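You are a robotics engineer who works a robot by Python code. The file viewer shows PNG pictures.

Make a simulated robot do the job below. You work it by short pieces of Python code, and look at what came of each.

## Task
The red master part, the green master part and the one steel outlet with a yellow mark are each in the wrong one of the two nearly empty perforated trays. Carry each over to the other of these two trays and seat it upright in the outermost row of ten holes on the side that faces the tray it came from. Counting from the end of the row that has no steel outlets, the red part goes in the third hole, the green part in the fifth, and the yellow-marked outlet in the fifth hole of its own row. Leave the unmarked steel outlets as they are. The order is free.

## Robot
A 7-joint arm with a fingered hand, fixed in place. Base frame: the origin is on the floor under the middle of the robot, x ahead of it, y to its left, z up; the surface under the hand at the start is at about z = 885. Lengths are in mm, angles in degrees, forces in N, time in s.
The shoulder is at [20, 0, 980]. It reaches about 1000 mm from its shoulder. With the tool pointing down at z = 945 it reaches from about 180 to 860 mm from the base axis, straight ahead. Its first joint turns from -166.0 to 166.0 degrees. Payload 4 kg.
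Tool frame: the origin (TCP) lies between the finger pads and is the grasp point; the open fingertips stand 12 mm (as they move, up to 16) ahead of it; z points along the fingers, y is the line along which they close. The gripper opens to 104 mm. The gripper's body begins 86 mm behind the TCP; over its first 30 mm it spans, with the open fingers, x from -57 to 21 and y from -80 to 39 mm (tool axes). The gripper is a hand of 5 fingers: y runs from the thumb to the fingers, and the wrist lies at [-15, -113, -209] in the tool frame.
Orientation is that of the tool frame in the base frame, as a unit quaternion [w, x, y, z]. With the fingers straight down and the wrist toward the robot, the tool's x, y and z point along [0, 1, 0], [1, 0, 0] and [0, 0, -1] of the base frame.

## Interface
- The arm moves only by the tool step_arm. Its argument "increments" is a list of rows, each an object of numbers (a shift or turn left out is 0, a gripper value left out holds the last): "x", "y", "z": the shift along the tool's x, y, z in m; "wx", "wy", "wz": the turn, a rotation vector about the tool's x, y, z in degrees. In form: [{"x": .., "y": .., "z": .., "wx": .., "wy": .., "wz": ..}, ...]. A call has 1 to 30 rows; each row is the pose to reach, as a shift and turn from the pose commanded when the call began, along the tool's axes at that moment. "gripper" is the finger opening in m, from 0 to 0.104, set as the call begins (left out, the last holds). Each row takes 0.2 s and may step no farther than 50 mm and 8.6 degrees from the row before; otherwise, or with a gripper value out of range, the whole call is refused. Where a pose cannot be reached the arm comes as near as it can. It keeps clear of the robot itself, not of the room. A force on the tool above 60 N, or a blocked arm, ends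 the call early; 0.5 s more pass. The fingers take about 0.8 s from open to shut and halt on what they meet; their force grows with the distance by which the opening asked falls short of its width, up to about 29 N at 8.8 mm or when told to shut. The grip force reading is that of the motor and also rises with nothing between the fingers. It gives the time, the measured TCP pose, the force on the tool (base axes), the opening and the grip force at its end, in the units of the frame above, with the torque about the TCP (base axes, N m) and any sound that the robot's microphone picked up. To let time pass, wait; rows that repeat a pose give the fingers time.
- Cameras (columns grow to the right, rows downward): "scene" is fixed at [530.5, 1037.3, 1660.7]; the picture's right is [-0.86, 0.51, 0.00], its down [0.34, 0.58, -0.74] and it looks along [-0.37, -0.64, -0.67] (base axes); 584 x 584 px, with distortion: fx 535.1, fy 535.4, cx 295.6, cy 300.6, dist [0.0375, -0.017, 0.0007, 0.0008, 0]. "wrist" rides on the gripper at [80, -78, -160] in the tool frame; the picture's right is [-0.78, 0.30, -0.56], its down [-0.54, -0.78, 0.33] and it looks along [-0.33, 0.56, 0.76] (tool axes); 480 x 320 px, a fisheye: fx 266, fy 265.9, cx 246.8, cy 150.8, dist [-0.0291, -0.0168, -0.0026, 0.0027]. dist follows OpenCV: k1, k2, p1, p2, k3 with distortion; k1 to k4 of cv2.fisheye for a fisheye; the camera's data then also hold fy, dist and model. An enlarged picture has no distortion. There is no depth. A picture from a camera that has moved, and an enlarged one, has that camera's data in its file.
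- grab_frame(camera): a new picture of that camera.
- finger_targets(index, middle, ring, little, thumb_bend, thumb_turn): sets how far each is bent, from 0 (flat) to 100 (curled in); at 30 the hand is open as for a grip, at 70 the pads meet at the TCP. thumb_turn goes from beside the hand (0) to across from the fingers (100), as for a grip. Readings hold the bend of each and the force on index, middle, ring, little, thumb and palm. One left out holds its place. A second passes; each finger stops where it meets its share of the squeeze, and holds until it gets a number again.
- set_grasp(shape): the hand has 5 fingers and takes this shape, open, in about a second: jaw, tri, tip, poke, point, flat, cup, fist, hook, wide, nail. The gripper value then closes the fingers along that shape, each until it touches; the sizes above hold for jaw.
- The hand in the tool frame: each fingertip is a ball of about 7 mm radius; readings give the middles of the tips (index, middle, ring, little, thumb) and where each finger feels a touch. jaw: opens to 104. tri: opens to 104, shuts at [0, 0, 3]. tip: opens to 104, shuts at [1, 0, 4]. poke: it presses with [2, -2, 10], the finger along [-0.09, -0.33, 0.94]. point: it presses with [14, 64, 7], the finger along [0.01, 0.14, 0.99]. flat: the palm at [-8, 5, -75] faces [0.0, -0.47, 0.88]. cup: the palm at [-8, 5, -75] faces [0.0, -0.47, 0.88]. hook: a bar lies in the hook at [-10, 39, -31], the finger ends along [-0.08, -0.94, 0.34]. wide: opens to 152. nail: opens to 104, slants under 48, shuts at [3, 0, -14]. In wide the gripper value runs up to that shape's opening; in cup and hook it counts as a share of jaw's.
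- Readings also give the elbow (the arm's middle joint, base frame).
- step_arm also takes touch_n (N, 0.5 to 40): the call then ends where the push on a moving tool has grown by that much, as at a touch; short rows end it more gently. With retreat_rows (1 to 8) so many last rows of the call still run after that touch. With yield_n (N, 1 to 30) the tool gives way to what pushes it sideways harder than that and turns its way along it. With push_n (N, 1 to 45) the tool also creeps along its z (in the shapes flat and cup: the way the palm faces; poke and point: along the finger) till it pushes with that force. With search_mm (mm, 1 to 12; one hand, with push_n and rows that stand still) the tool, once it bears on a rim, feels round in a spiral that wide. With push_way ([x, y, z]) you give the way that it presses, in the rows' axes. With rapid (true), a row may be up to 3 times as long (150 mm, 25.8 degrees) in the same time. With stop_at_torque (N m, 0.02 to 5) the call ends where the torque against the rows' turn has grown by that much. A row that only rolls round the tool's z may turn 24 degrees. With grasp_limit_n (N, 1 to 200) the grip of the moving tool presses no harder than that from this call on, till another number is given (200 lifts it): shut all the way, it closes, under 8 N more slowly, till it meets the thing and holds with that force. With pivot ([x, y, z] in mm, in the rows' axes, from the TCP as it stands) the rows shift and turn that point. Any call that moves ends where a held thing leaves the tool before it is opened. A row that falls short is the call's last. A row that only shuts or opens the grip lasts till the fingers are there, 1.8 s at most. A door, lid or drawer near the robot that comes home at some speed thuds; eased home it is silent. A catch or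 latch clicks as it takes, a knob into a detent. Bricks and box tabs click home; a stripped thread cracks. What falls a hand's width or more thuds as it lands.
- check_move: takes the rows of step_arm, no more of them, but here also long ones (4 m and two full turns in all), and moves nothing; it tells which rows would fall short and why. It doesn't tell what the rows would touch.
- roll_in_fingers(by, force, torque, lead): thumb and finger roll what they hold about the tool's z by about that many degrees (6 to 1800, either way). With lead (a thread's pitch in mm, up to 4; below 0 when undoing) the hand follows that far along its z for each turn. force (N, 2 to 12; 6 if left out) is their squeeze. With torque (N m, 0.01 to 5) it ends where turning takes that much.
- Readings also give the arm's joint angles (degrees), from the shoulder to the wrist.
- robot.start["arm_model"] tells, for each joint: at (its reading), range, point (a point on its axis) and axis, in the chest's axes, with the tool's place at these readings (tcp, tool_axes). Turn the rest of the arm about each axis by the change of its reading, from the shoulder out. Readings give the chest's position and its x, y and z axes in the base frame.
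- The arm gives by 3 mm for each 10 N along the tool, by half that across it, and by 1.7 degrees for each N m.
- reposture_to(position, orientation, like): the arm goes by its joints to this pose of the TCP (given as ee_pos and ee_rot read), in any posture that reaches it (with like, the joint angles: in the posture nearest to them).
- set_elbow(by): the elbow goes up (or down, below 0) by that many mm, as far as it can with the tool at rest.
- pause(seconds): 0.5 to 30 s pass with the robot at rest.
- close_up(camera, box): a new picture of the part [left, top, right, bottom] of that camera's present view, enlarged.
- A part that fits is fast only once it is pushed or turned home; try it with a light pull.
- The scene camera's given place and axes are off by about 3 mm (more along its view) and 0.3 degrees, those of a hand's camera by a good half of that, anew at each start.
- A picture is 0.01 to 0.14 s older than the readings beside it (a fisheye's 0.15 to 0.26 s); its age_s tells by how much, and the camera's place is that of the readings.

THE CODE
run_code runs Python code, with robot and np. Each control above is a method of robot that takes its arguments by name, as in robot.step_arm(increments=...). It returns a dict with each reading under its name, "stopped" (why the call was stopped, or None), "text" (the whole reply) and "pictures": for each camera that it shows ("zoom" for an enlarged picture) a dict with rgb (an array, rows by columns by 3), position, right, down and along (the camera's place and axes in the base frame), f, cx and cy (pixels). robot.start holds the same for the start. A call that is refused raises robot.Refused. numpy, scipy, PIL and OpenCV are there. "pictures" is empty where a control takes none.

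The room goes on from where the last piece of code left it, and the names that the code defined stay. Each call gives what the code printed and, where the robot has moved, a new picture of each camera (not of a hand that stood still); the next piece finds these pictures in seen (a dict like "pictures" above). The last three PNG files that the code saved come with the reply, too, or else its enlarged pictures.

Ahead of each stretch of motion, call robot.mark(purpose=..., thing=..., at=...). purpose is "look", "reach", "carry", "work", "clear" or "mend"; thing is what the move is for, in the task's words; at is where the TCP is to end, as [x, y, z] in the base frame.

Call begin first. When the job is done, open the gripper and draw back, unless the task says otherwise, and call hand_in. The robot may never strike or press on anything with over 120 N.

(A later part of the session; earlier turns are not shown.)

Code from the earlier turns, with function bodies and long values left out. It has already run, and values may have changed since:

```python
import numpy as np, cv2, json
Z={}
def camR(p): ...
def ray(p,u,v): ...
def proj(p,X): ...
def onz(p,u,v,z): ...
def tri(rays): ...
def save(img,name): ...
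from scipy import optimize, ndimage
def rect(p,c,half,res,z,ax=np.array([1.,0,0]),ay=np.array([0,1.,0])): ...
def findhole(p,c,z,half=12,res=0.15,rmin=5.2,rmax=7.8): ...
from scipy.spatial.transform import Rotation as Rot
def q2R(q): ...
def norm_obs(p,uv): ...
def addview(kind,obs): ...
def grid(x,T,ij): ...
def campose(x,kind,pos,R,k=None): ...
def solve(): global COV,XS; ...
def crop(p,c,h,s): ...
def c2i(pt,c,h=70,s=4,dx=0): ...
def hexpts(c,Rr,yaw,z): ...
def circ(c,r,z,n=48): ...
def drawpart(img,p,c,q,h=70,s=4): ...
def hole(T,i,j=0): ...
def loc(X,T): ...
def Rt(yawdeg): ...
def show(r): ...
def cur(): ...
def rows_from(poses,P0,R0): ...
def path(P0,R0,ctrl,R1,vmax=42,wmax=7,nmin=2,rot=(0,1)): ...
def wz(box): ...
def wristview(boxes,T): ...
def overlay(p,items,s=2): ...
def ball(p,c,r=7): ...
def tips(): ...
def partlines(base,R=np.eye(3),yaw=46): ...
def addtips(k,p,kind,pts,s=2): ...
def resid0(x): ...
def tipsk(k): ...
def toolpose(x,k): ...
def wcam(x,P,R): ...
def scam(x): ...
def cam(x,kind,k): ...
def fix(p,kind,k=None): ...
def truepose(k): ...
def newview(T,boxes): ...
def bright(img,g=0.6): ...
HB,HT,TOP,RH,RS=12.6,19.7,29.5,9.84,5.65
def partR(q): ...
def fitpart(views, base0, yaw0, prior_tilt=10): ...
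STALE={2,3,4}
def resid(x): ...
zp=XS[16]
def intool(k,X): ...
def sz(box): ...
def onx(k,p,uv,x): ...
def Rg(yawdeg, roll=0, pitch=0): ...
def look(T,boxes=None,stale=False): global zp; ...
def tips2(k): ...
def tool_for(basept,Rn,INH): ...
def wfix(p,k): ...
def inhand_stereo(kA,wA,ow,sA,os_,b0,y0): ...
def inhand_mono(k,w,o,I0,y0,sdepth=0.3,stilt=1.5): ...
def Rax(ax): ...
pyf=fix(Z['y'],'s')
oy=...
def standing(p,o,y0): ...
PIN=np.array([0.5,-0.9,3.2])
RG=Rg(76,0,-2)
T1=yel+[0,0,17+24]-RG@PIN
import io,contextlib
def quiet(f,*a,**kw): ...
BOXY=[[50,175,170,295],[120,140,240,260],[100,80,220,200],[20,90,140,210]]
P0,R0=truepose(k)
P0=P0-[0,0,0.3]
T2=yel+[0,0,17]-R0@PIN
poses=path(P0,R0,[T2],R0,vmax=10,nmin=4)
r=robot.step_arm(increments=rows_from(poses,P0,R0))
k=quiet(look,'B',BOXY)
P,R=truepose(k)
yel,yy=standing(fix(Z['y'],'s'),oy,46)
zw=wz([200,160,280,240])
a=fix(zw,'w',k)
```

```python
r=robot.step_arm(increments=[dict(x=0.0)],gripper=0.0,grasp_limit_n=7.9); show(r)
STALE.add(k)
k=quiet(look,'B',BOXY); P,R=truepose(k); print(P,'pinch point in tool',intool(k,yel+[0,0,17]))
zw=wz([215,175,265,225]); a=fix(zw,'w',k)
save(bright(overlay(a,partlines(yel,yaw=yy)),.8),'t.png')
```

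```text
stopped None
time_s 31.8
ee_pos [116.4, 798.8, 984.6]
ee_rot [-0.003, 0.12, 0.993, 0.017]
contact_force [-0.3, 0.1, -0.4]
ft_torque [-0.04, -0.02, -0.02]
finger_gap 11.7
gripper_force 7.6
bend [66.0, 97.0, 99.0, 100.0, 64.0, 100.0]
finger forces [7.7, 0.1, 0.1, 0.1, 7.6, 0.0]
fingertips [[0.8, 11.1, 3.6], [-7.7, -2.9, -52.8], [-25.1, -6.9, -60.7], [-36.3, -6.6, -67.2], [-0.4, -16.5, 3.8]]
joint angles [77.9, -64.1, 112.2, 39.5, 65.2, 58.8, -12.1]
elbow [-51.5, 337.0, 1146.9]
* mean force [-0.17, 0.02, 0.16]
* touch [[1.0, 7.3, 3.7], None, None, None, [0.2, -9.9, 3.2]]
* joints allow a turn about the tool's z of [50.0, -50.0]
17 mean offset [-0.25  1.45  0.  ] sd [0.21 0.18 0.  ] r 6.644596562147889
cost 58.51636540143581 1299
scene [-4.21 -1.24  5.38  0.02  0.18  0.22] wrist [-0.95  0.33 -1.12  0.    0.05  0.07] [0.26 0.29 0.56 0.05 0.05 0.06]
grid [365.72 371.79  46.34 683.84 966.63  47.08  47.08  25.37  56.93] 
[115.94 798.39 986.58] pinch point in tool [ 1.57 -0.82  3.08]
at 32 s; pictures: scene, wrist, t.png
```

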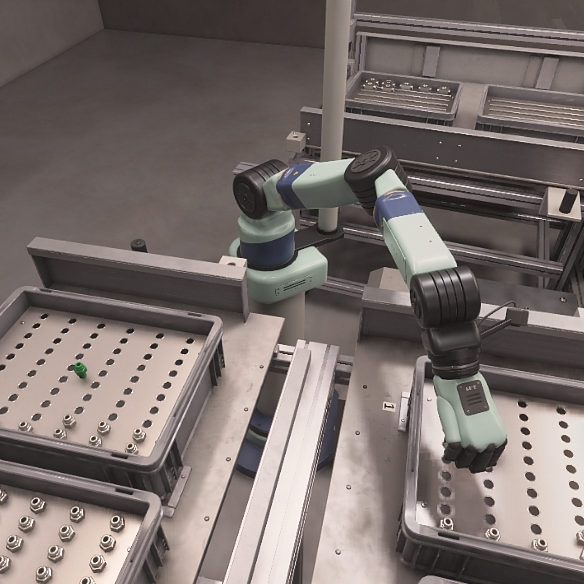

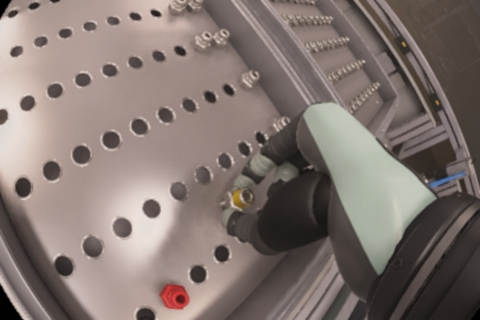

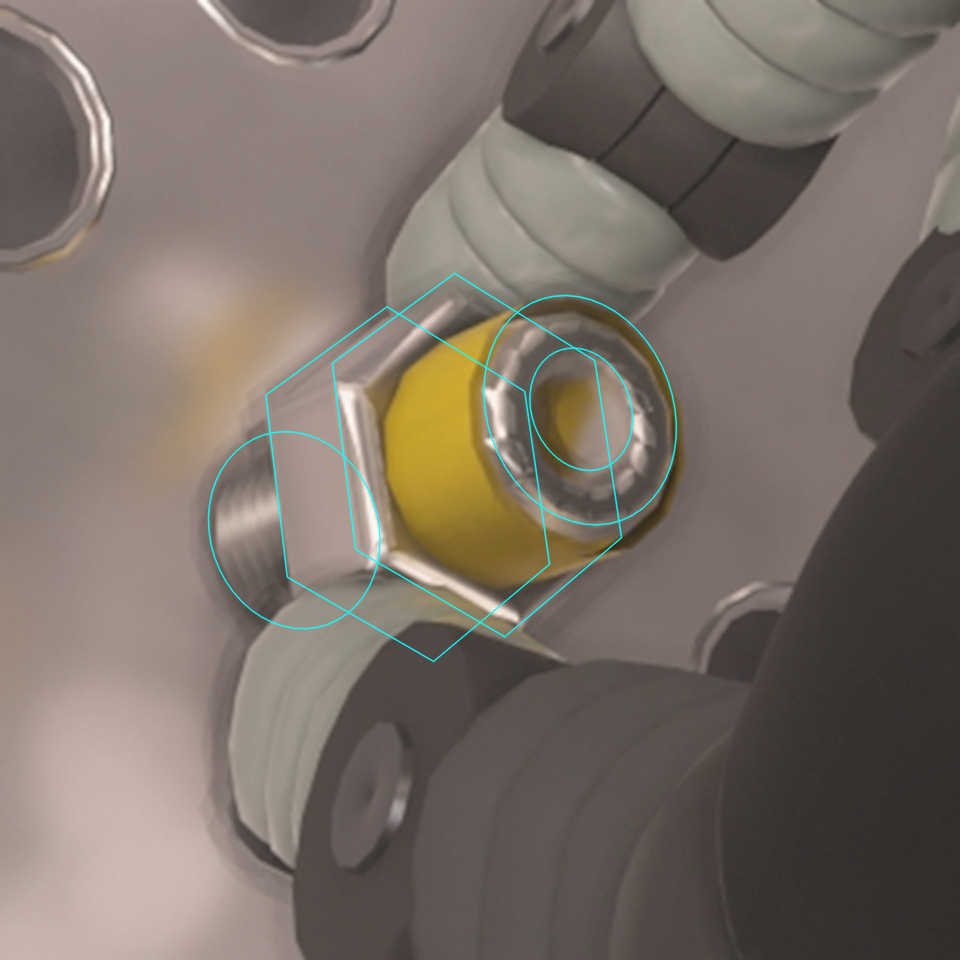

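```python
P0,R0=truepose(k)
INH=(R0.T@(yel-P0)+[0,-0.6,0],R0.T@np.array([0,0,1.])); print(INH)
T1,R1=tool_for(hole('A',4)+[0,0,8],Rg(20,0,-2),INH)
poses=path(P0,R0,[P0+[0,0,85],P0+[0,0,125],T1+[-15,14,120],T1+[0,0,85],T1],R1,vmax=42,rot=(.08,.86)); poses.append(poses[-1])
for P,R in poses: e=P+R@INH[0]; print(np.round(loc(e,'A')),np.round(loc(e,'B')[1]))
rows=rows_from(poses,P0,R0)
c=robot.check_move(increments=rows); print(c['text'])
assert 'every row is in reach' in c['text']
WREF=wz([200,160,280,240])
robot.mark(purpose='carry',thing='yellow-marked steel outlet',at=[float(v) for v in T1])
r=robot.step_arm(increments=rows); show(r)
W3=wz([200,160,280,240]); save(np.hstack([bright(w['rgb'],.7) for w in (WREF,W3)]),'t.png')
```

```text
(array([ 1.43, -1.97, 20.07]), array([ 0.01,  0.03, -1.  ]))
[140. 474.   4.] 28.0
[140. 474.  15.] 28.0
[140. 472.  32.] 26.0
[139. 463.  53.] 16.0
[137. 442.  71.] -4.0
[135. 413.  85.] -33.0
[132. 379.  94.] -68.0
[129. 341. 100.] -105.0
[125. 302. 104.] -145.0
[122. 261. 107.] -185.0
[119. 220. 107.] -227.0
[115. 179. 106.] -268.0
[112. 139. 102.] -308.0
[109. 101.  97.] -345.0
[106.  67.  89.] -380.0
[104.  37.  77.] -409.0
[102.  15.  60.] -432.0
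[102.   4.  40.] -443.0
[101.   1.  23.] -446.0
[101.   0.  12.] -446.0
[101.   0.   8.] -446.0
[101.   0.   8.] -446.0
every row is in reach
fingertips at the last pose, as now bent (base frame): [[446.0, 451.0, 991.0], [434.0, 436.0, 1048.0], [436.0, 419.0, 1056.0], [439.0, 408.0, 1061.0], [421.0, 441.0, 991.0]]
stopped None
time_s 36.5
ee_pos [436.3, 445.8, 993.9]
ee_rot [0.006, 0.572, 0.82, 0.018]
contact_force [-0.5, 0.8, 0.1]
ft_torque [-0.04, 0.01, -0.02]
finger_gap 10.4
gripper_force 7.9
bend [65.0, 100.0, 100.0, 100.0, 65.0, 100.0]
finger forces [7.1, 0.1, 0.0, 0.1, 7.1, 0.1]
fingertips [[0.9, 12.1, 4.0], [-8.1, -2.1, -58.9], [-24.4, -4.5, -65.9], [-37.3, -5.9, -71.3], [1.3, -15.3, 3.1]]
joint angles [78.8, -50.9, 94.8, 88.8, 55.6, 48.2, -6.8]
elbow [-36.4, 288.6, 1218.8]
* touch [[1.6, 7.4, 3.5], None, None, None, [1.7, -8.9, 2.6]]
* joints allow a turn about the tool's z of [100.0, -140.0]
at 36 s; pictures: scene, wrist, t.png
```

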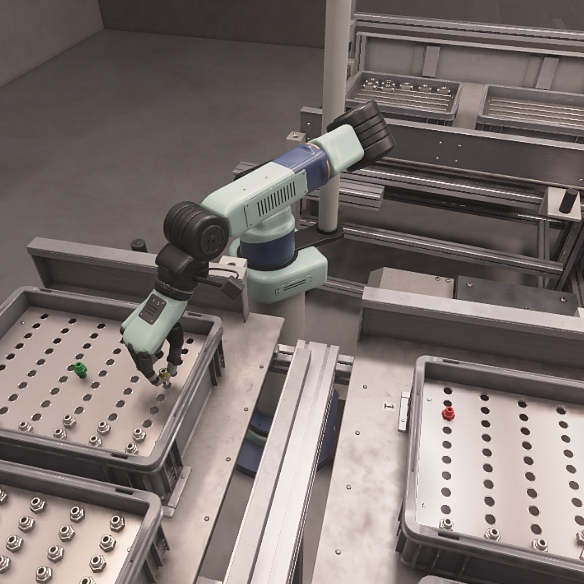

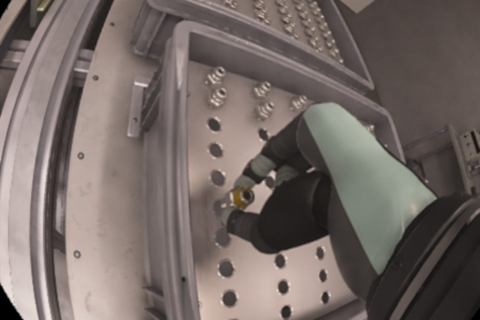

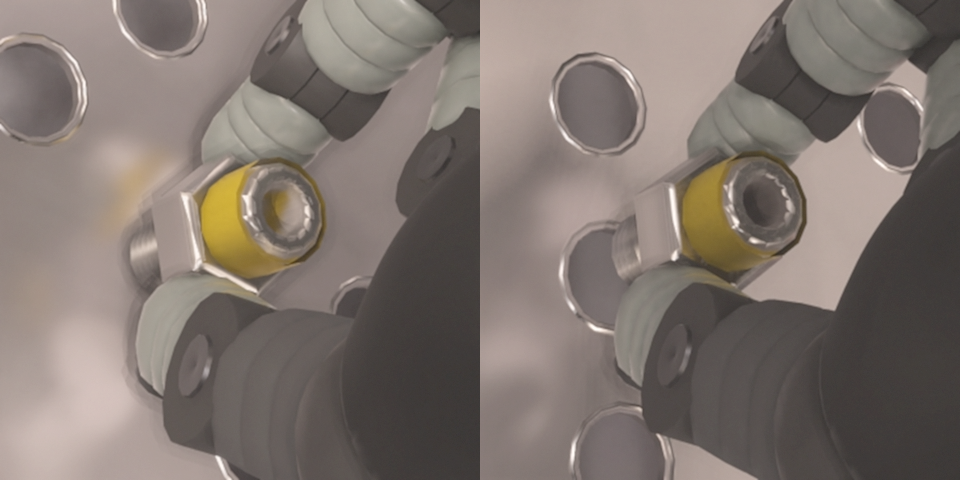

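```python
BOXA=[[180,100,280,200],[185,220,285,320],[250,220,350,320]]
k=quiet(look,'A',BOXA); P,R=truepose(k); print(P,'cmd',T1,np.degrees(Rot.from_matrix(R@R1.T).as_rotvec()))
zw=wz([215,175,265,225]); a=fix(zw,'w',k); zs=sz([140,352,190,402]); b=fix(zs,'s')
hl=[(circ(hole('A',4),6.7,zp),(255,255,0))]
save(bright(overlay(a,hl),.7),'t.png'); save(bright(overlay(b,hl,1.5),.7),'t2.png')
zr_=fix(sz([425,385,475,435]),'s'); save(overlay(zr_,partlines(hole('B',2)-[0,0,HB],yaw=119.3),1),'t3.png')
```

```text
13 mean offset [-1.74  0.97  0.  ] sd [0.35 0.47 0.  ] r 6.596881826684225
cost 62.983878539639825 1350
scene [-4.23 -1.1   5.47  0.02  0.18  0.22] wrist [-0.94  0.31 -1.04  0.01  0.04  0.07] [0.26 0.28 0.55 0.05 0.05 0.05]
grid [365.7  371.8   46.34 683.89 966.45  47.07  47.08  25.37  56.93] 
[437.   445.56 995.77] cmd [436.62 445.04 994.73] [ 0.04 -0.11  0.11]
at 36 s; pictures: t.png, t2.png, t3.png
```

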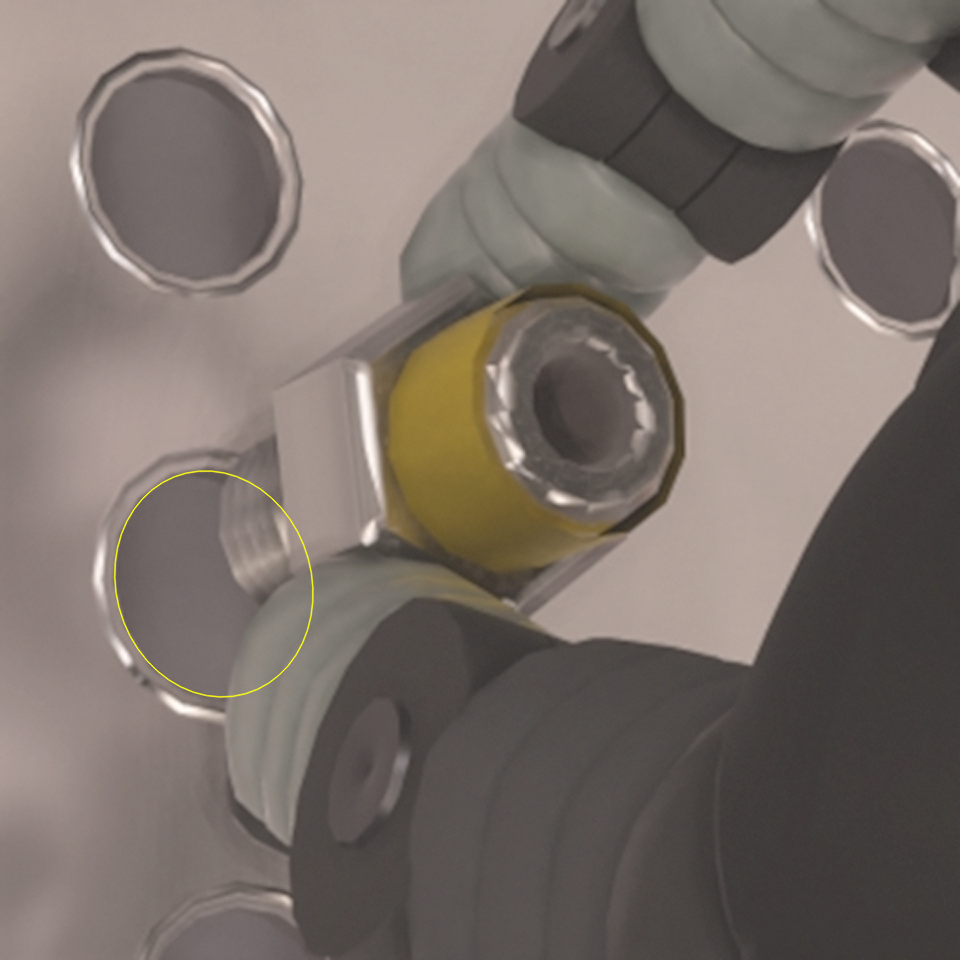

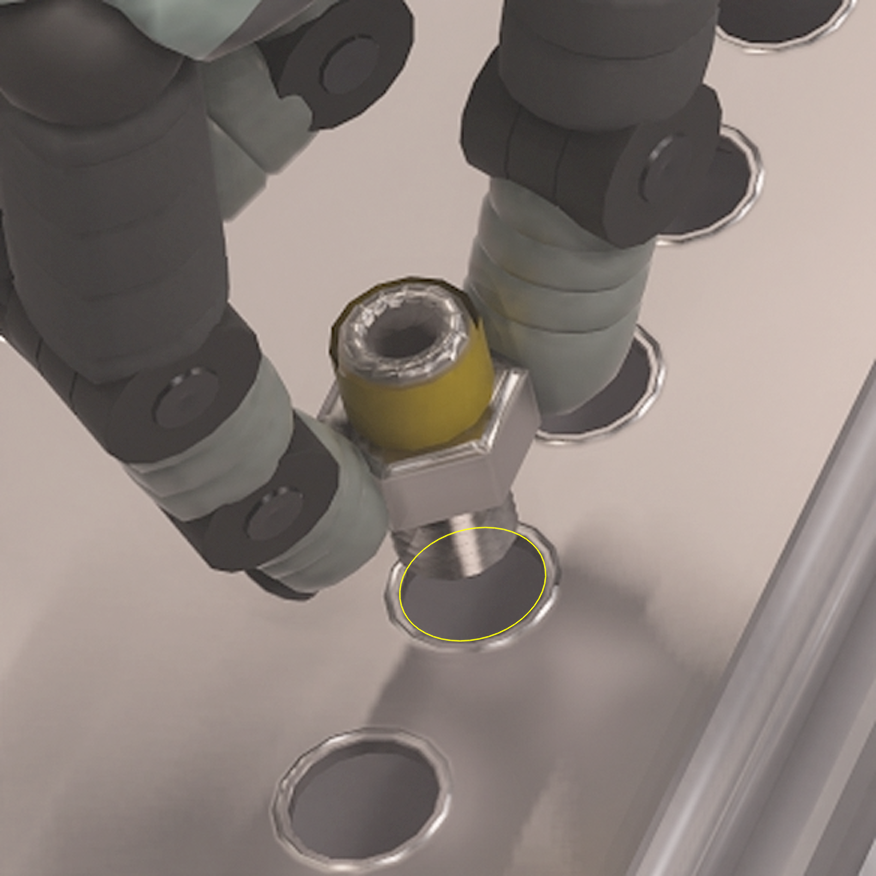

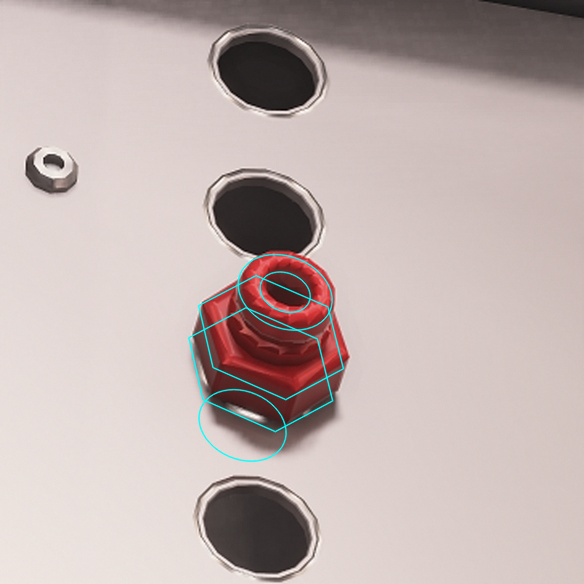

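```python
ow=dict(top=(587,405),hb=[(274,391),(293,573)],ht=[(335,358),(468,274),(356,545),(518,620)],stem=[(219,520),(226,560),(224,485),(250,594)])
os_=dict(top=(407,330),ht=[(528,370),(491,452),(383,478),(318,418)],hb=[(540,420),(502,504),(393,530)],stem=[(517,530),(490,569),(455,579),(415,570),(396,548)])
base,Rp,yw=fitpart([(a,2,ow),(b,1.5,os_)],hole('A',4)+[0,0,8],50)
P,R=truepose(k); INH=(R.T@(base-P),R.T@Rp[:,2]); print('stem end in tool',INH[0],'axis',Rp[:,2]*100,'stem end - hole',base-hole('A',4))
save(np.hstack([bright(overlay(a,partlines(base,Rp,yw)))[200:700,170:720],bright(overlay(b,partlines(base,Rp,yw),1.5))[200:700,230:680]]),'t.png')
```

```text
fit [435.69 447.25 991.97  -0.61  -0.28  50.04] sd [0.06 0.09 0.12 0.43 0.36 0.5 ] rms 0.514889872318896 base [435.77 447.08 975.97]
stem end in tool [ 1.67 -1.31 19.79] axis [-0.49  1.07 99.99] stem end - hole [0.96 0.98 9.52]
at 36 s; pictures: t.png
```

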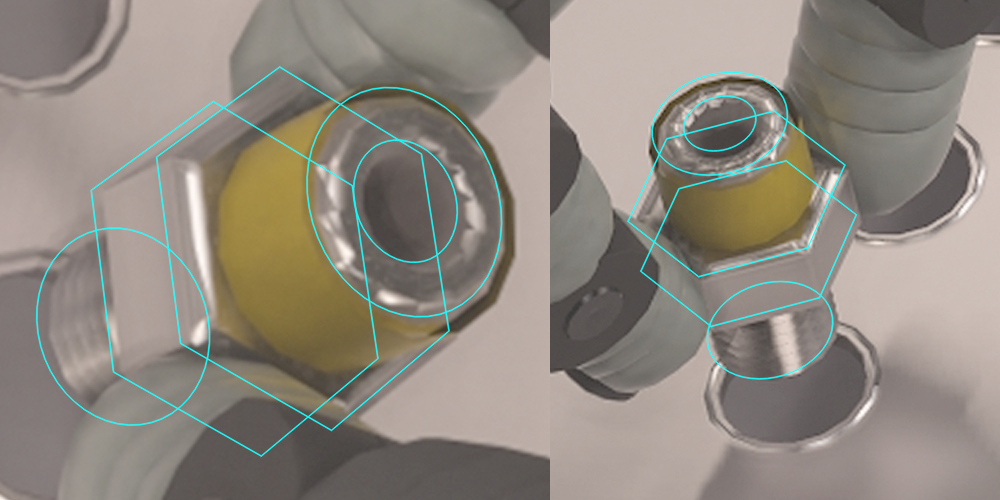

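```python
for dz in (0,0.5,1.0,1.5,2.0):
    a2=dict(a); a2['position']=a['position']-[0,0,dz]
    bb,Rq,_=fitpart([(a2,2,ow),(b,1.5,os_)],hole('A',4)+[0,0,8],50); print(dz,bb-hole('A',4),R.T@(bb-P+[0,0,dz]))
bb,Rq,_=fitpart([(a,2,ow)],hole('A',4)+[0,0,8],50); print(bb-hole('A',4))
bb,Rq,_=fitpart([(b,1.5,os_)],hole('A',4)+[0,0,8],50); print(bb-hole('A',4))
```

```text
fit [435.69 447.25 991.97  -0.61  -0.28  50.04] sd [0.06 0.09 0.12 0.43 0.36 0.5 ] rms 0.514889872318896 base [435.77 447.08 975.97]
0 [0.96 0.98 9.52] [ 1.67 -1.31 19.79]
fit [435.59 447.2  991.76  -0.69  -0.28  49.78] sd [0.06 0.09 0.12 0.43 0.36 0.5 ] rms 0.4348502795029188 base [435.67 447.01 975.76]
0.5 [0.86 0.91 9.31] [ 1.64 -1.42 19.49]
fit [435.49 447.15 991.54  -0.75  -0.25  49.5 ] sd [0.06 0.09 0.12 0.43 0.36 0.5 ] rms 0.35972319020182686 base [435.56 446.94 975.55]
1.0 [0.74 0.84 9.1 ] [ 1.62 -1.53 19.2 ]
fit [435.39 447.1  991.34  -0.82  -0.24  49.23] sd [0.06 0.09 0.12 0.43 0.36 0.5 ] rms 0.29326055291539355 base [435.45 446.88 975.34]
1.5 [0.64 0.78 8.89] [ 1.6  -1.65 18.9 ]
fit [435.28 447.06 991.13  -0.88  -0.23  48.96] sd [0.06 0.09 0.12 0.43 0.36 0.5 ] rms 0.24318493098195582 base [435.35 446.81 975.13]
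2.0 [0.53 0.71 8.69] [ 1.58 -1.76 18.61]
fit [436.49 446.57 991.41  -0.51   0.05  49.63] sd [1.01 0.41 1.62 0.7  0.68 0.81] rms 0.21706565004029915 base [436.48 446.43 975.41]
[1.66 0.33 8.96]
fit [434.38 442.51 985.68  -0.3   -0.26  47.93] sd [0.63 3.75 4.34 0.7  0.45 0.69] rms 0.16394992412644382 base [434.45 442.42 969.68]
[-0.36 -3.68  3.23]
at 36 s; pictures: none, as the robot has not moved
```

```python
P0,R0=truepose(k); kprev=k
T2=P0+np.array([-0.7,-0.8,-6.6])
poses=[(P0+(T2-P0)*np.array([s1,s1,s2]),R0) for s1,s2 in ((.7,.45),(1,.9),(1,1),(1,1))]
robot.mark(purpose='carry',thing='yellow-marked steel outlet',at=[float(v) for v in T2])
r=robot.step_arm(increments=rows_from(poses,P0,R0)); show(r)
STALE.add(kprev)
k=quiet(look,'A',BOXA); P,R=truepose(k); print('moved',P-P0,'asked',T2-P0)
zw=wz([215,175,265,225]); a=fix(zw,'w',k); zs=sz([140,352,190,402]); b=fix(zs,'s')
INH=(np.array([1.61,-1.55,19.2]),INH[1]); base=P+R@INH[0]; print('stem end - hole',base-hole('A',4))
hl=[(circ(hole('A',4),6.7,zp),(255,255,0))]
save(bright(overlay(a,hl+partlines(base,Rp,yw)[2:3]),.7),'t.png'); save(bright(overlay(b,hl+partlines(base,Rp,yw)[2:],1.5),.7),'t2.png')
```

```text
stopped None
time_s 37.3
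ee_pos [436.2, 444.8, 989.3]
ee_rot [0.006, 0.572, 0.82, 0.018]
contact_force [-0.9, 0.5, -0.4]
ft_torque [0.02, 0.01, -0.04]
finger_gap 10.4
gripper_force 7.6
bend [65.0, 100.0, 100.0, 100.0, 65.0, 100.0]
finger forces [7.2, 0.0, 0.0, 0.0, 7.1, 0.0]
fingertips [[0.9, 12.1, 4.0], [-8.1, -2.1, -58.9], [-24.4, -4.5, -65.9], [-37.3, -5.9, -71.3], [1.3, -15.3, 3.1]]
joint angles [78.7, -51.1, 95.2, 89.6, 56.0, 47.5, -7.1]
elbow [-37.4, 292.1, 1219.2]
* touch [[1.2, 8.1, 4.1], None, None, None, [0.7, -8.9, 2.4]]
* joints allow a turn about the tool's z of [100.0, -150.0]
12 mean offset [ 0.26 -1.07  0.  ] sd [0.12 0.06 0.  ] r 6.646152521635794
cost 61.049818126627265 1359
scene [-4.23 -1.32  5.3   0.02  0.18  0.22] wrist [-0.97  0.32 -1.2   0.    0.04  0.08] [0.26 0.28 0.55 0.05 0.05 0.05]
grid [365.73 371.72  46.32 683.8  966.68  47.08  47.08  25.37  56.93] 
moved [-1.33 -0.37 -6.84] asked [-0.7 -0.8 -6.6]
stem end - hole [-0.63  0.53  3.03]
at 37 s; pictures: scene, wrist, t.png, t2.png
```

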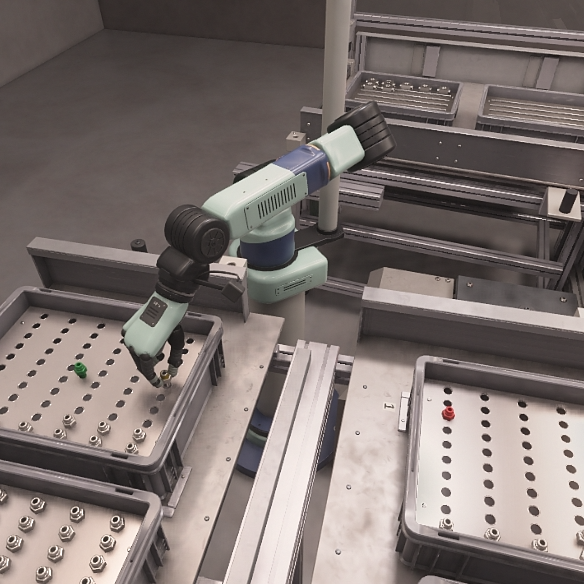

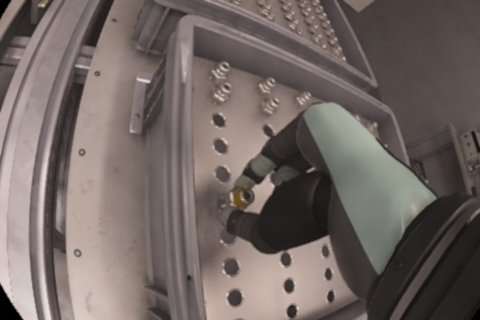

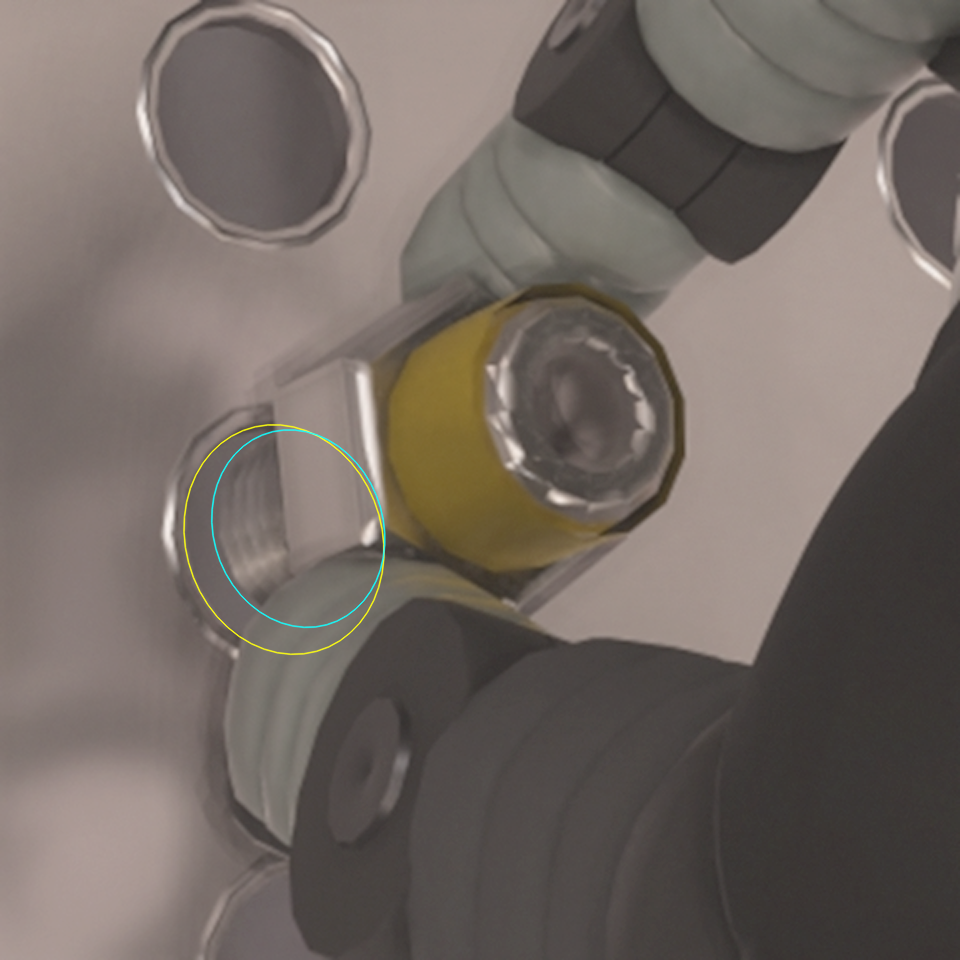

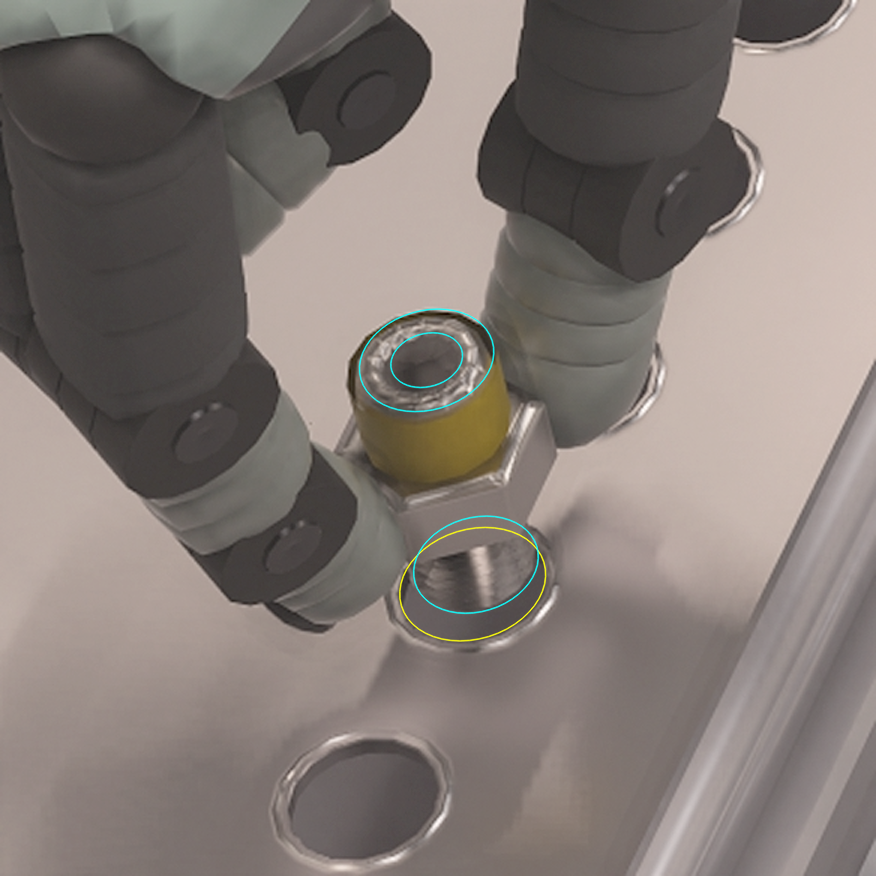

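```python
P0,R0=truepose(k); kprev=k
T3=P0+np.array([0.5,-0.4,-9.4])
poses=[(P0+(T3-P0)*np.array([min(1,6*s),min(1,6*s),s]),R0) for s in np.linspace(0,1,7)[1:]]
robot.mark(purpose='carry',thing='yellow-marked steel outlet',at=[float(v) for v in T3])
r=robot.step_arm(increments=rows_from(poses,P0,R0),touch_n=2.5); show(r)
k=quiet(look,'A',BOXA); STALE.add(k); P,R=truepose(k); print('moved',P-P0,'asked',T3-P0,'stem end - hole',P+R@INH[0]-hole('A',4))
zw=wz([215,175,265,225]); zs=sz([140,352,190,402])
save(np.hstack([bright(overlay(zw,[],1.5),.7),bright(overlay(zs,[],1.5),.7)[100:820,100:820]]),'t.png')
```

```text
stopped None
time_s 38.8
ee_pos [437.2, 445.2, 979.3]
ee_rot [0.006, 0.572, 0.82, 0.018]
contact_force [-0.3, -0.4, 0.2]
ft_torque [-0.01, 0.04, -0.02]
finger_gap 10.7
gripper_force 7.5
bend [65.0, 100.0, 100.0, 100.0, 64.0, 100.0]
finger forces [7.2, 0.0, 0.0, 0.0, 8.6, 0.0]
fingertips [[0.9, 12.1, 4.0], [-8.1, -2.1, -58.9], [-24.4, -4.5, -65.9], [-37.3, -5.9, -71.3], [0.4, -15.1, 2.3]]
joint angles [78.7, -51.3, 96.0, 90.5, 56.6, 46.3, -7.6]
elbow [-40.6, 292.9, 1214.3]
* touch [[1.4, 6.6, 4.2], None, None, None, [1.2, -10.8, 3.2]]
* joints allow a turn about the tool's z of [100.0, -150.0]
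10 mean offset [-1.14  0.91  0.  ] sd [0.1  0.19 0.  ] r 6.615692256107701
cost 65.44271259294625 1401
scene [-4.23 -1.23  5.24  0.02  0.19  0.23] wrist [-0.95  0.32 -1.2   0.01  0.04  0.08] [0.25 0.28 0.55 0.05 0.04 0.05]
grid [365.81 371.73  46.34 683.82 966.57  47.08  47.09  25.37  56.94] 
moved [ 0.07 -0.36 -7.66] asked [ 0.5 -0.4 -9.4] stem end - hole [-0.61  0.14 -4.52]
at 39 s; pictures: scene, wrist, t.png
```

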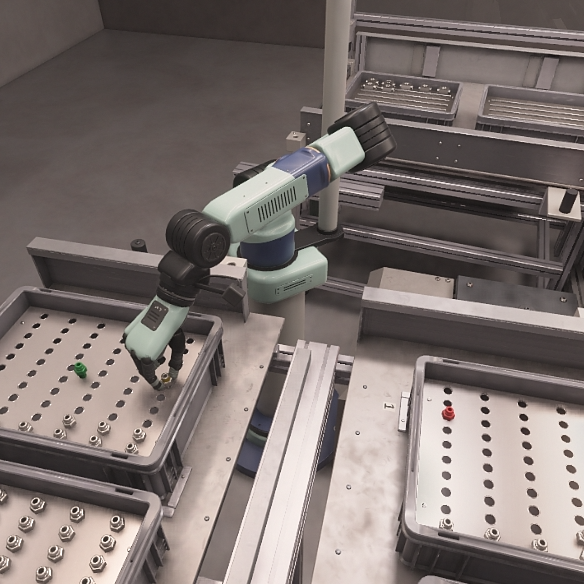

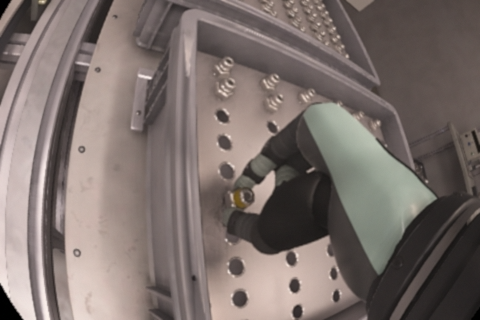

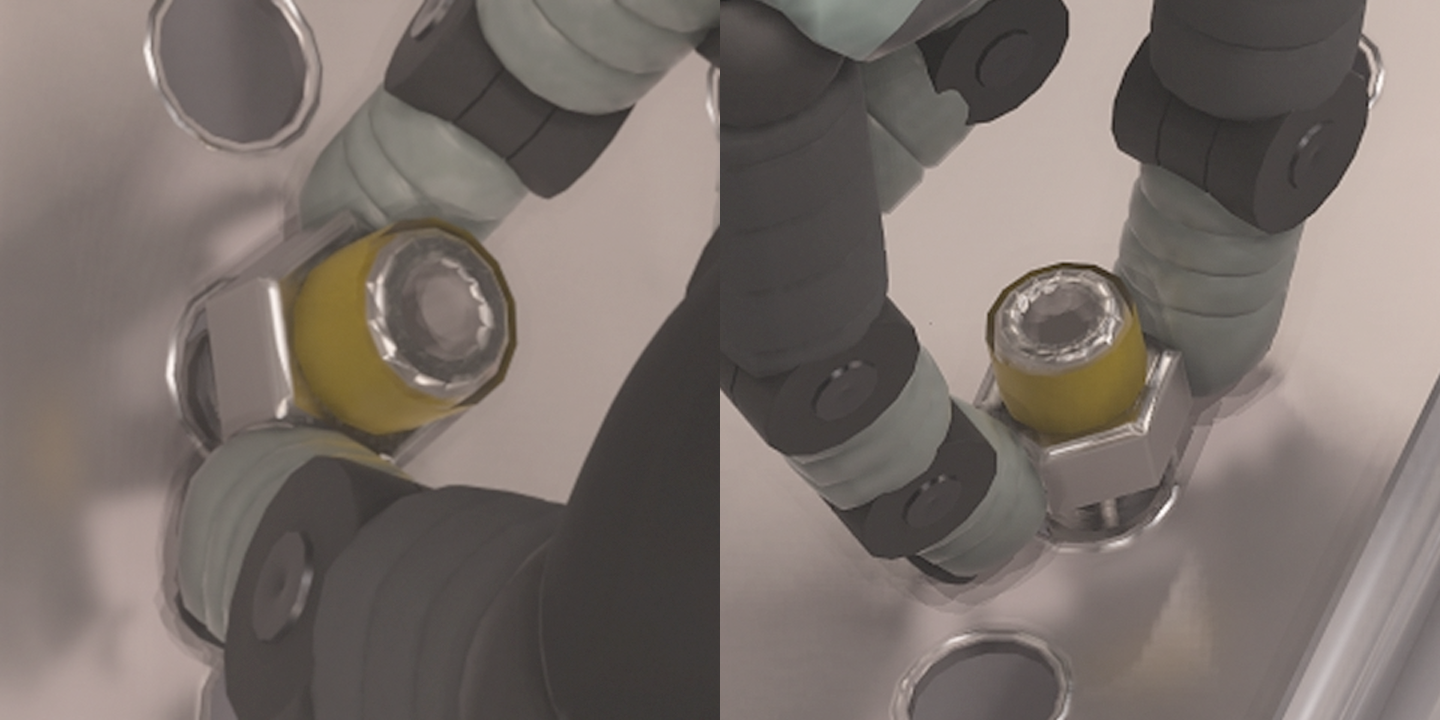

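```python
P0=T3.copy()
robot.mark(purpose='clear',thing='yellow-marked steel outlet',at=[float(v) for v in P0+[0,0,0.7]])
r=robot.step_arm(increments=rows_from([(P0+[0,0,0.7],R0)]*2,P0,R0),gripper=0.027); show(r)
k=quiet(look,'A',BOXA); P,R=truepose(k); print(P)
zw=wz([200,160,280,240]); a=fix(zw,'w',k); zs=sz([140,352,190,402]); b=fix(zs,'s')
L=partlines(hole('A',4)-[0,0,HB],yaw=yw); L=L[:2]+L[3:]
save(np.hstack([bright(overlay(a,L,1.5),.7),bright(overlay(b,L,1.5),.7)[100:820,100:820]]),'t.png')
og=dict(top=c2i((790,140),(155,332),dx=560),hb=[c2i(q,(155,332),dx=560) for q in [(766,410),(918,387),(998,273),(698,328)]],ht=[c2i(q,(155,332),dx=560) for q in [(748,340),(897,314),(972,207),(674,264)]])
grn,gy=standing(fix(Z['rg'],'s'),og,45); print(grn,gy)
zg=fix(sz([55,345,105,395]),'s'); save(overlay(zg,partlines(grn,yaw=gy),1),'t2.png')
```

```text
stopped None
time_s 40.4
ee_pos [436.5, 445.1, 980.2]
ee_rot [0.006, 0.572, 0.82, 0.018]
contact_force [-0.4, -0.8, 1.8]
ft_torque [0.0, 0.06, 0.01]
finger_gap 28.7
gripper_force 0.0
bend [59.0, 94.0, 95.0, 96.0, 59.0, 100.0]
finger forces [0.1, 0.0, 0.1, 0.1, 1.9, 0.0]
fingertips [[-0.4, 21.1, 3.7], [-9.2, -2.9, -47.7], [-24.5, -6.7, -56.3], [-36.2, -7.5, -62.4], [-0.2, -23.6, 3.0]]
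joint angles [78.7, -51.3, 95.9, 90.4, 56.5, 46.5, -7.5]
elbow [-38.6, 290.9, 1220.4]
* touch [None, None, None, None, [3.3, -27.0, 12.6]]
* joints allow a turn about the tool's z of [100.0, -150.0]
8 mean offset [ 1.25 -1.91  0.  ] sd [0.21 0.49 0.  ] r 6.678864858883864
cost 65.4871093446127 1407
scene [-4.21 -1.39  5.2   0.02  0.19  0.23] wrist [-0.99  0.31 -1.29  0.    0.04  0.08] [0.25 0.28 0.55 0.05 0.04 0.05]
grid [365.78 371.7   46.32 683.76 966.77  47.08  47.09  25.37  56.93] 
[435.48 444.64 979.94]
[547.66 358.04 966.77] 44.137600790563724
at 40 s; pictures: scene, wrist, t.png, t2.png
```

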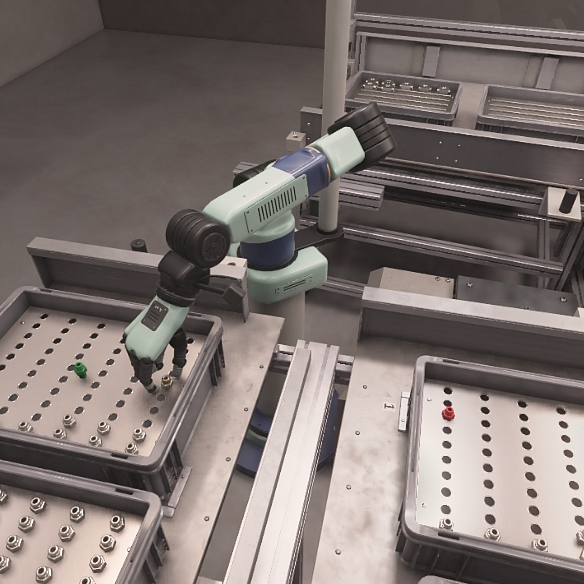

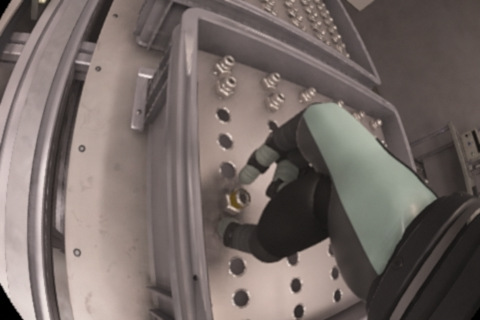

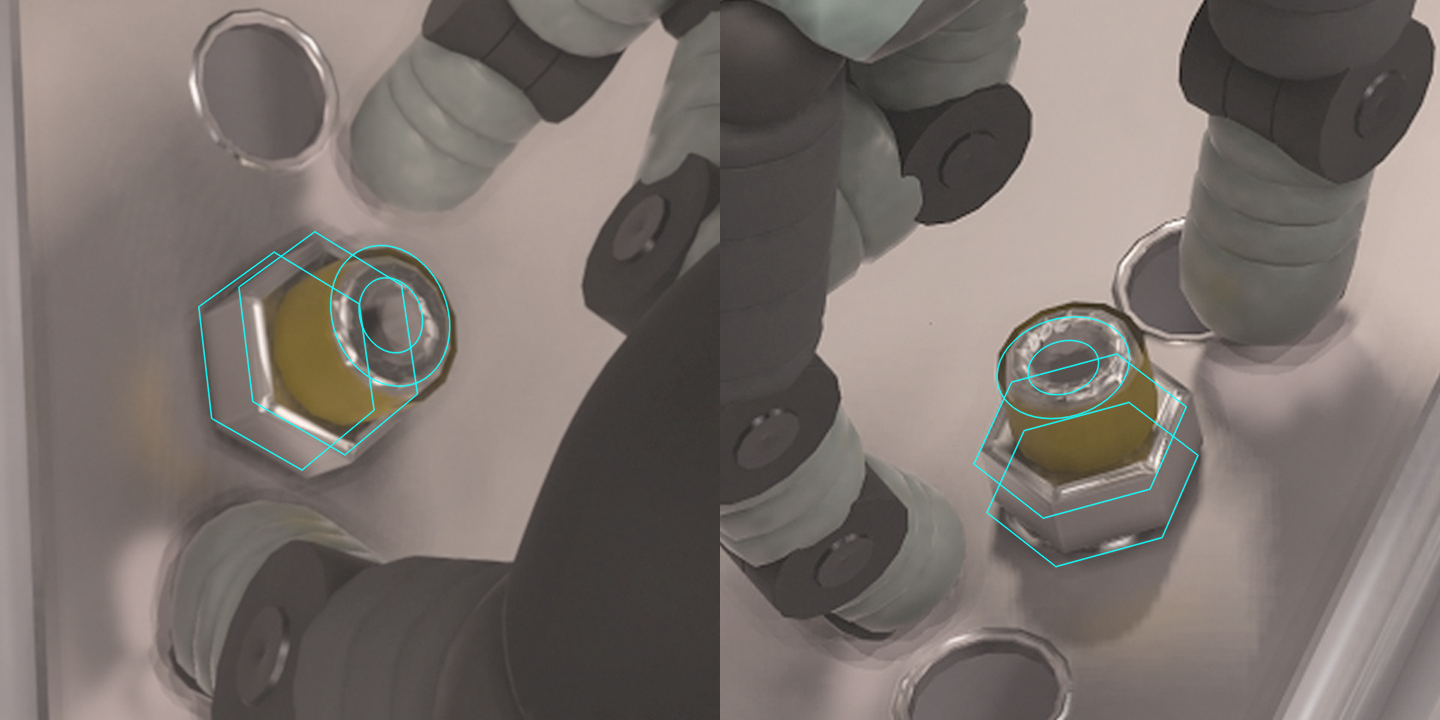

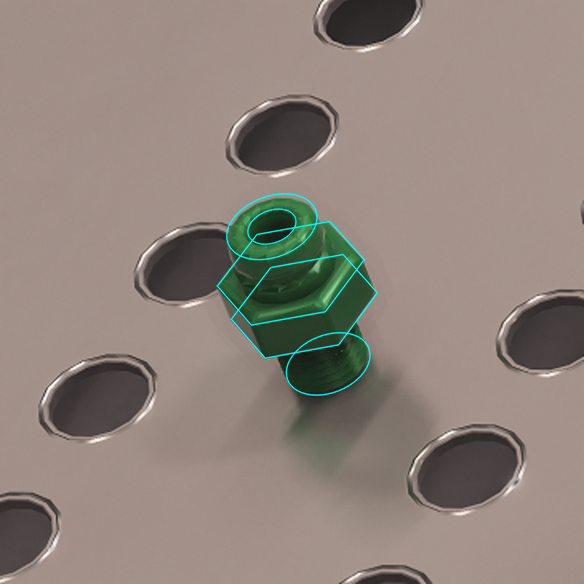

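```python
RG=Rg(14.5,0,-2); PIN=np.array([0.7,-1.0,3.2])
P0,R0=truepose(k); P0=P0-[0,0,0.4]
T1=grn+[0,0,17+24]-RG@PIN
poses=path(P0,R0,[P0+[0,0,45],P0+[0,0,65],T1+[0,0,40],T1],RG,vmax=30,rot=(.15,.9)); poses.append(poses[-1])
for P,R in poses: print(np.round(loc(P+R@PIN,'A')))
robot.mark(purpose='reach',thing='green master part',at=[float(v) for v in T1])
r=robot.step_arm(increments=rows_from(poses,P0,R0)); show(r)
BOXG=[[50,60,170,180],[50,170,170,290],[140,60,260,180],[140,195,260,315]]
k=quiet(look,'A',BOXG); P,R=truepose(k); print(P,'cmd',T1,np.degrees(Rot.from_matrix(R@RG.T).as_rotvec()))
grn,gy=standing(fix(Z['rg'],'s'),og,45); print(grn,'pinch point in tool',intool(k,grn+[0,0,17]))
zw=wz([190,160,270,240]); a=fix(zw,'w',k); b=fix(sz([40,320,110,390]),'s')
L=partlines(grn,yaw=gy)
save(np.hstack([bright(overlay(a,L+[(ball(a,t),(255,255,0)) for t in tips2(k)],1.5),.7),bright(overlay(b,L+[(ball(b,t),(255,255,0)) for t in tips2(k)],1.5),.7)[100:820,100:820]]),'t.png')
```

```text
[100.  -0.  15.]
[101.  -1.  29.]
[101. -10.  48.]
[103. -31.  62.]
[106. -59.  67.]
[109. -87.  68.]
[ 111. -112.   64.]
[ 113. -132.   57.]
[ 114. -141.   46.]
[ 114. -142.   41.]
[ 114. -142.   41.]
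stopped None
time_s 42.8
ee_pos [549.9, 355.9, 1012.1]
ee_rot [0.009, 0.612, 0.791, 0.015]
contact_force [0.8, 0.5, 0.1]
ft_torque [0.04, 0.0, -0.02]
finger_gap 27.3
gripper_force 0.2
bend [59.0, 93.0, 95.0, 96.0, 60.0, 100.0]
finger forces [0.0, 0.0, 0.0, 0.1, 0.1, 0.1]
fingertips [[-0.4, 21.1, 3.7], [-9.1, -3.1, -46.5], [-24.5, -6.7, -56.3], [-36.2, -7.5, -62.4], [0.4, -21.4, 2.5]]
joint angles [97.4, -49.0, 98.8, 82.7, 57.2, 50.0, -14.0]
elbow [56.9, 284.2, 1230.5]
* joints allow a turn about the tool's z of [100.0, -130.0]
16 mean offset [-0.64  0.12  0.  ] sd [0.59 0.54 0.  ] r 6.567383520463447
cost 73.18985915538103 1467
scene [-4.22 -1.3   5.14  0.02  0.19  0.23] wrist [-0.93  0.29 -1.34  0.01  0.05  0.08] [0.25 0.28 0.55 0.05 0.04 0.05]
grid [365.85 371.64  46.31 683.75 966.61  47.09  47.09  25.38  56.95] 
[ 548.84  355.93 1014.63] cmd [ 548.7   357.58 1011.01] [0.11 0.11 0.03]
[547.77 357.98 966.61] pinch point in tool [ 2.19 -1.57 30.99]
at 43 s; pictures: scene, wrist, t.png
```

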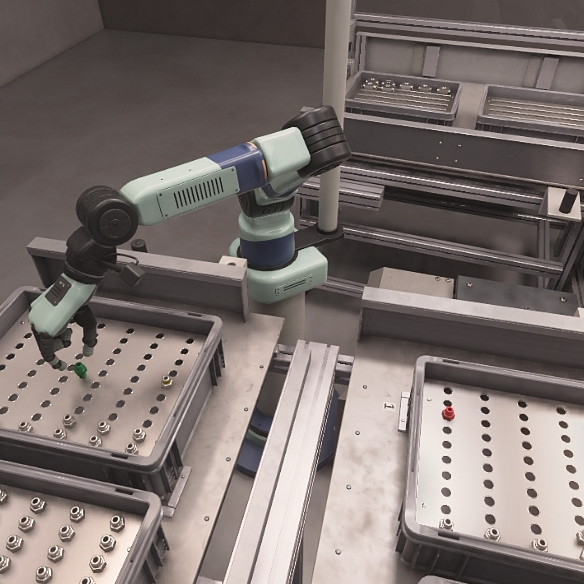

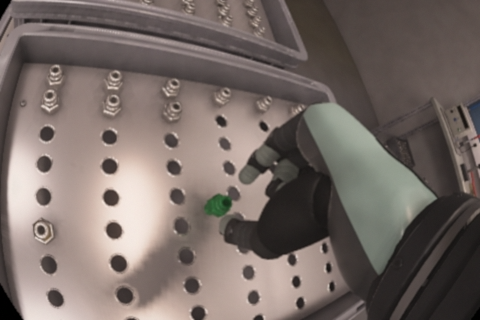

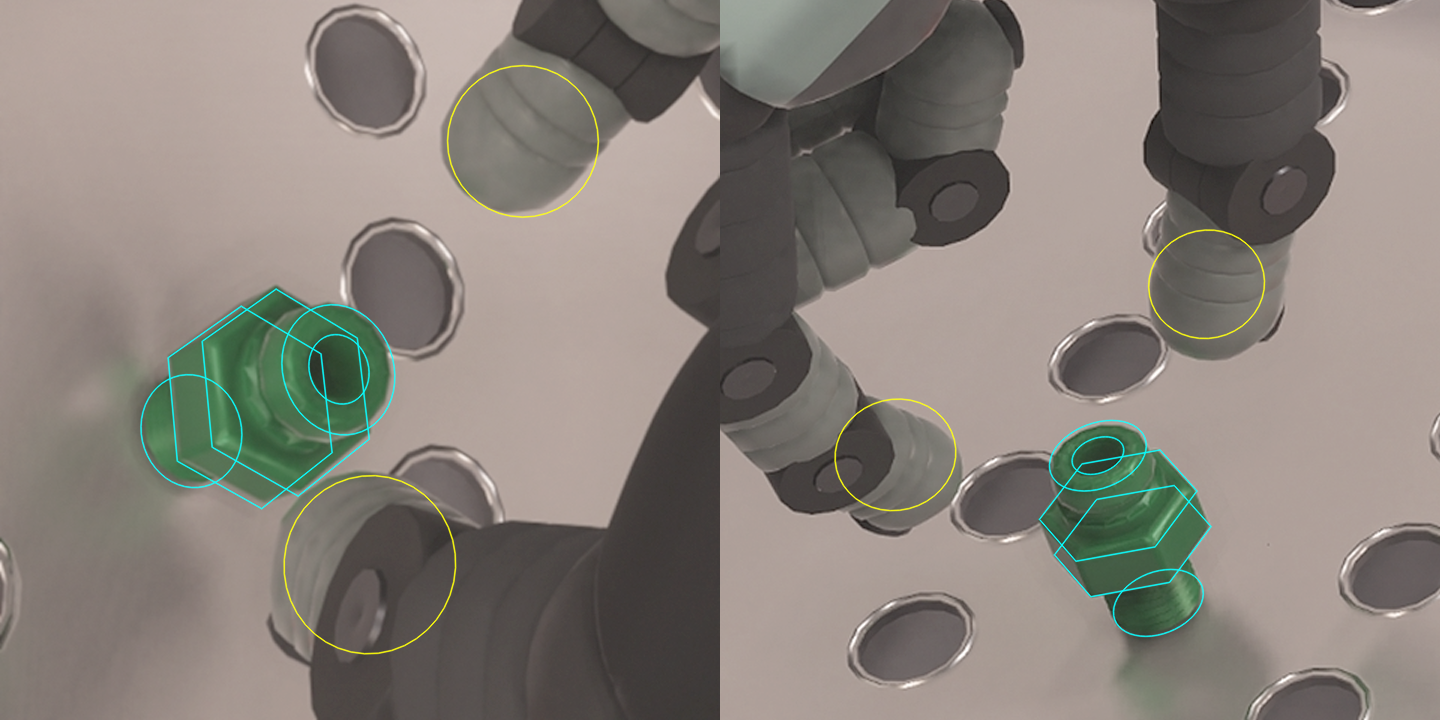

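```python
P0,R0=truepose(k); P0=np.array([549.0,356.0,1011.8]); STALE.add(k)
T2=grn+[0,0,17]-R0@PIN
poses=[(P0+(T2-P0)*np.array([s1,s1,s2]),R0) for s1,s2 in ((.4,.2),(.8,.55),(1,.85),(1,.98),(1,1))]
robot.mark(purpose='reach',thing='green master part',at=[float(v) for v in T2])
r=robot.step_arm(increments=rows_from(poses,P0,R0)); show(r)
k=quiet(look,'A',BOXG); P,R=truepose(k); print(P,'cmd',T2)
grn,gy=standing(fix(Z['rg'],'s'),og,45); print(grn,'pinch point in tool',intool(k,grn+[0,0,17]))
zw=wz([200,160,280,240]); a=fix(zw,'w',k); b=fix(sz([45,335,115,405]),'s')
L=partlines(grn,yaw=gy)
save(np.hstack([bright(overlay(a,L+[(ball(a,t),(255,255,0)) for t in tips2(k)],1.5),.7),bright(overlay(b,L+[(ball(b,t),(255,255,0)) for t in tips2(k)],1.5),.7)[100:820,100:820]]),'t.png')
```

```text
stopped None
time_s 44.0
ee_pos [548.7, 358.5, 986.9]
ee_rot [0.011, 0.612, 0.791, 0.015]
contact_force [0.2, 0.1, 0.2]
ft_torque [-0.01, 0.0, -0.02]
finger_gap 27.3
gripper_force 0.0
bend [59.0, 93.0, 95.0, 96.0, 60.0, 100.0]
finger forces [0.1, 0.0, 0.0, 0.2, 0.1, 0.1]
fingertips [[-0.4, 21.1, 3.7], [-9.1, -3.1, -46.5], [-24.5, -6.7, -56.3], [-36.2, -7.5, -62.4], [0.4, -21.4, 2.5]]
joint angles [97.2, -50.2, 100.6, 84.7, 58.8, 47.1, -15.0]
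elbow [58.8, 292.2, 1223.1]
* joints allow a turn about the tool's z of [100.0, -130.0]
13 mean offset [0.46 0.17 0.  ] sd [0.35 0.16 0.  ] r 6.680680884881895
cost 68.77792013054321 1470
scene [-4.23 -1.43  5.07  0.02  0.19  0.23] wrist [-0.96  0.3  -1.32  0.01  0.05  0.09] [0.25 0.28 0.55 0.05 0.04 0.05]
grid [365.81 371.65  46.3  683.76 966.77  47.08  47.09  25.38  56.94] 
[547.98 359.25 987.39] cmd [548.81 357.52 986.84]
[547.72 357.98 966.77] pinch point in tool [-1.17 -0.7   3.6 ]
at 44 s; pictures: scene, wrist, t.png
```

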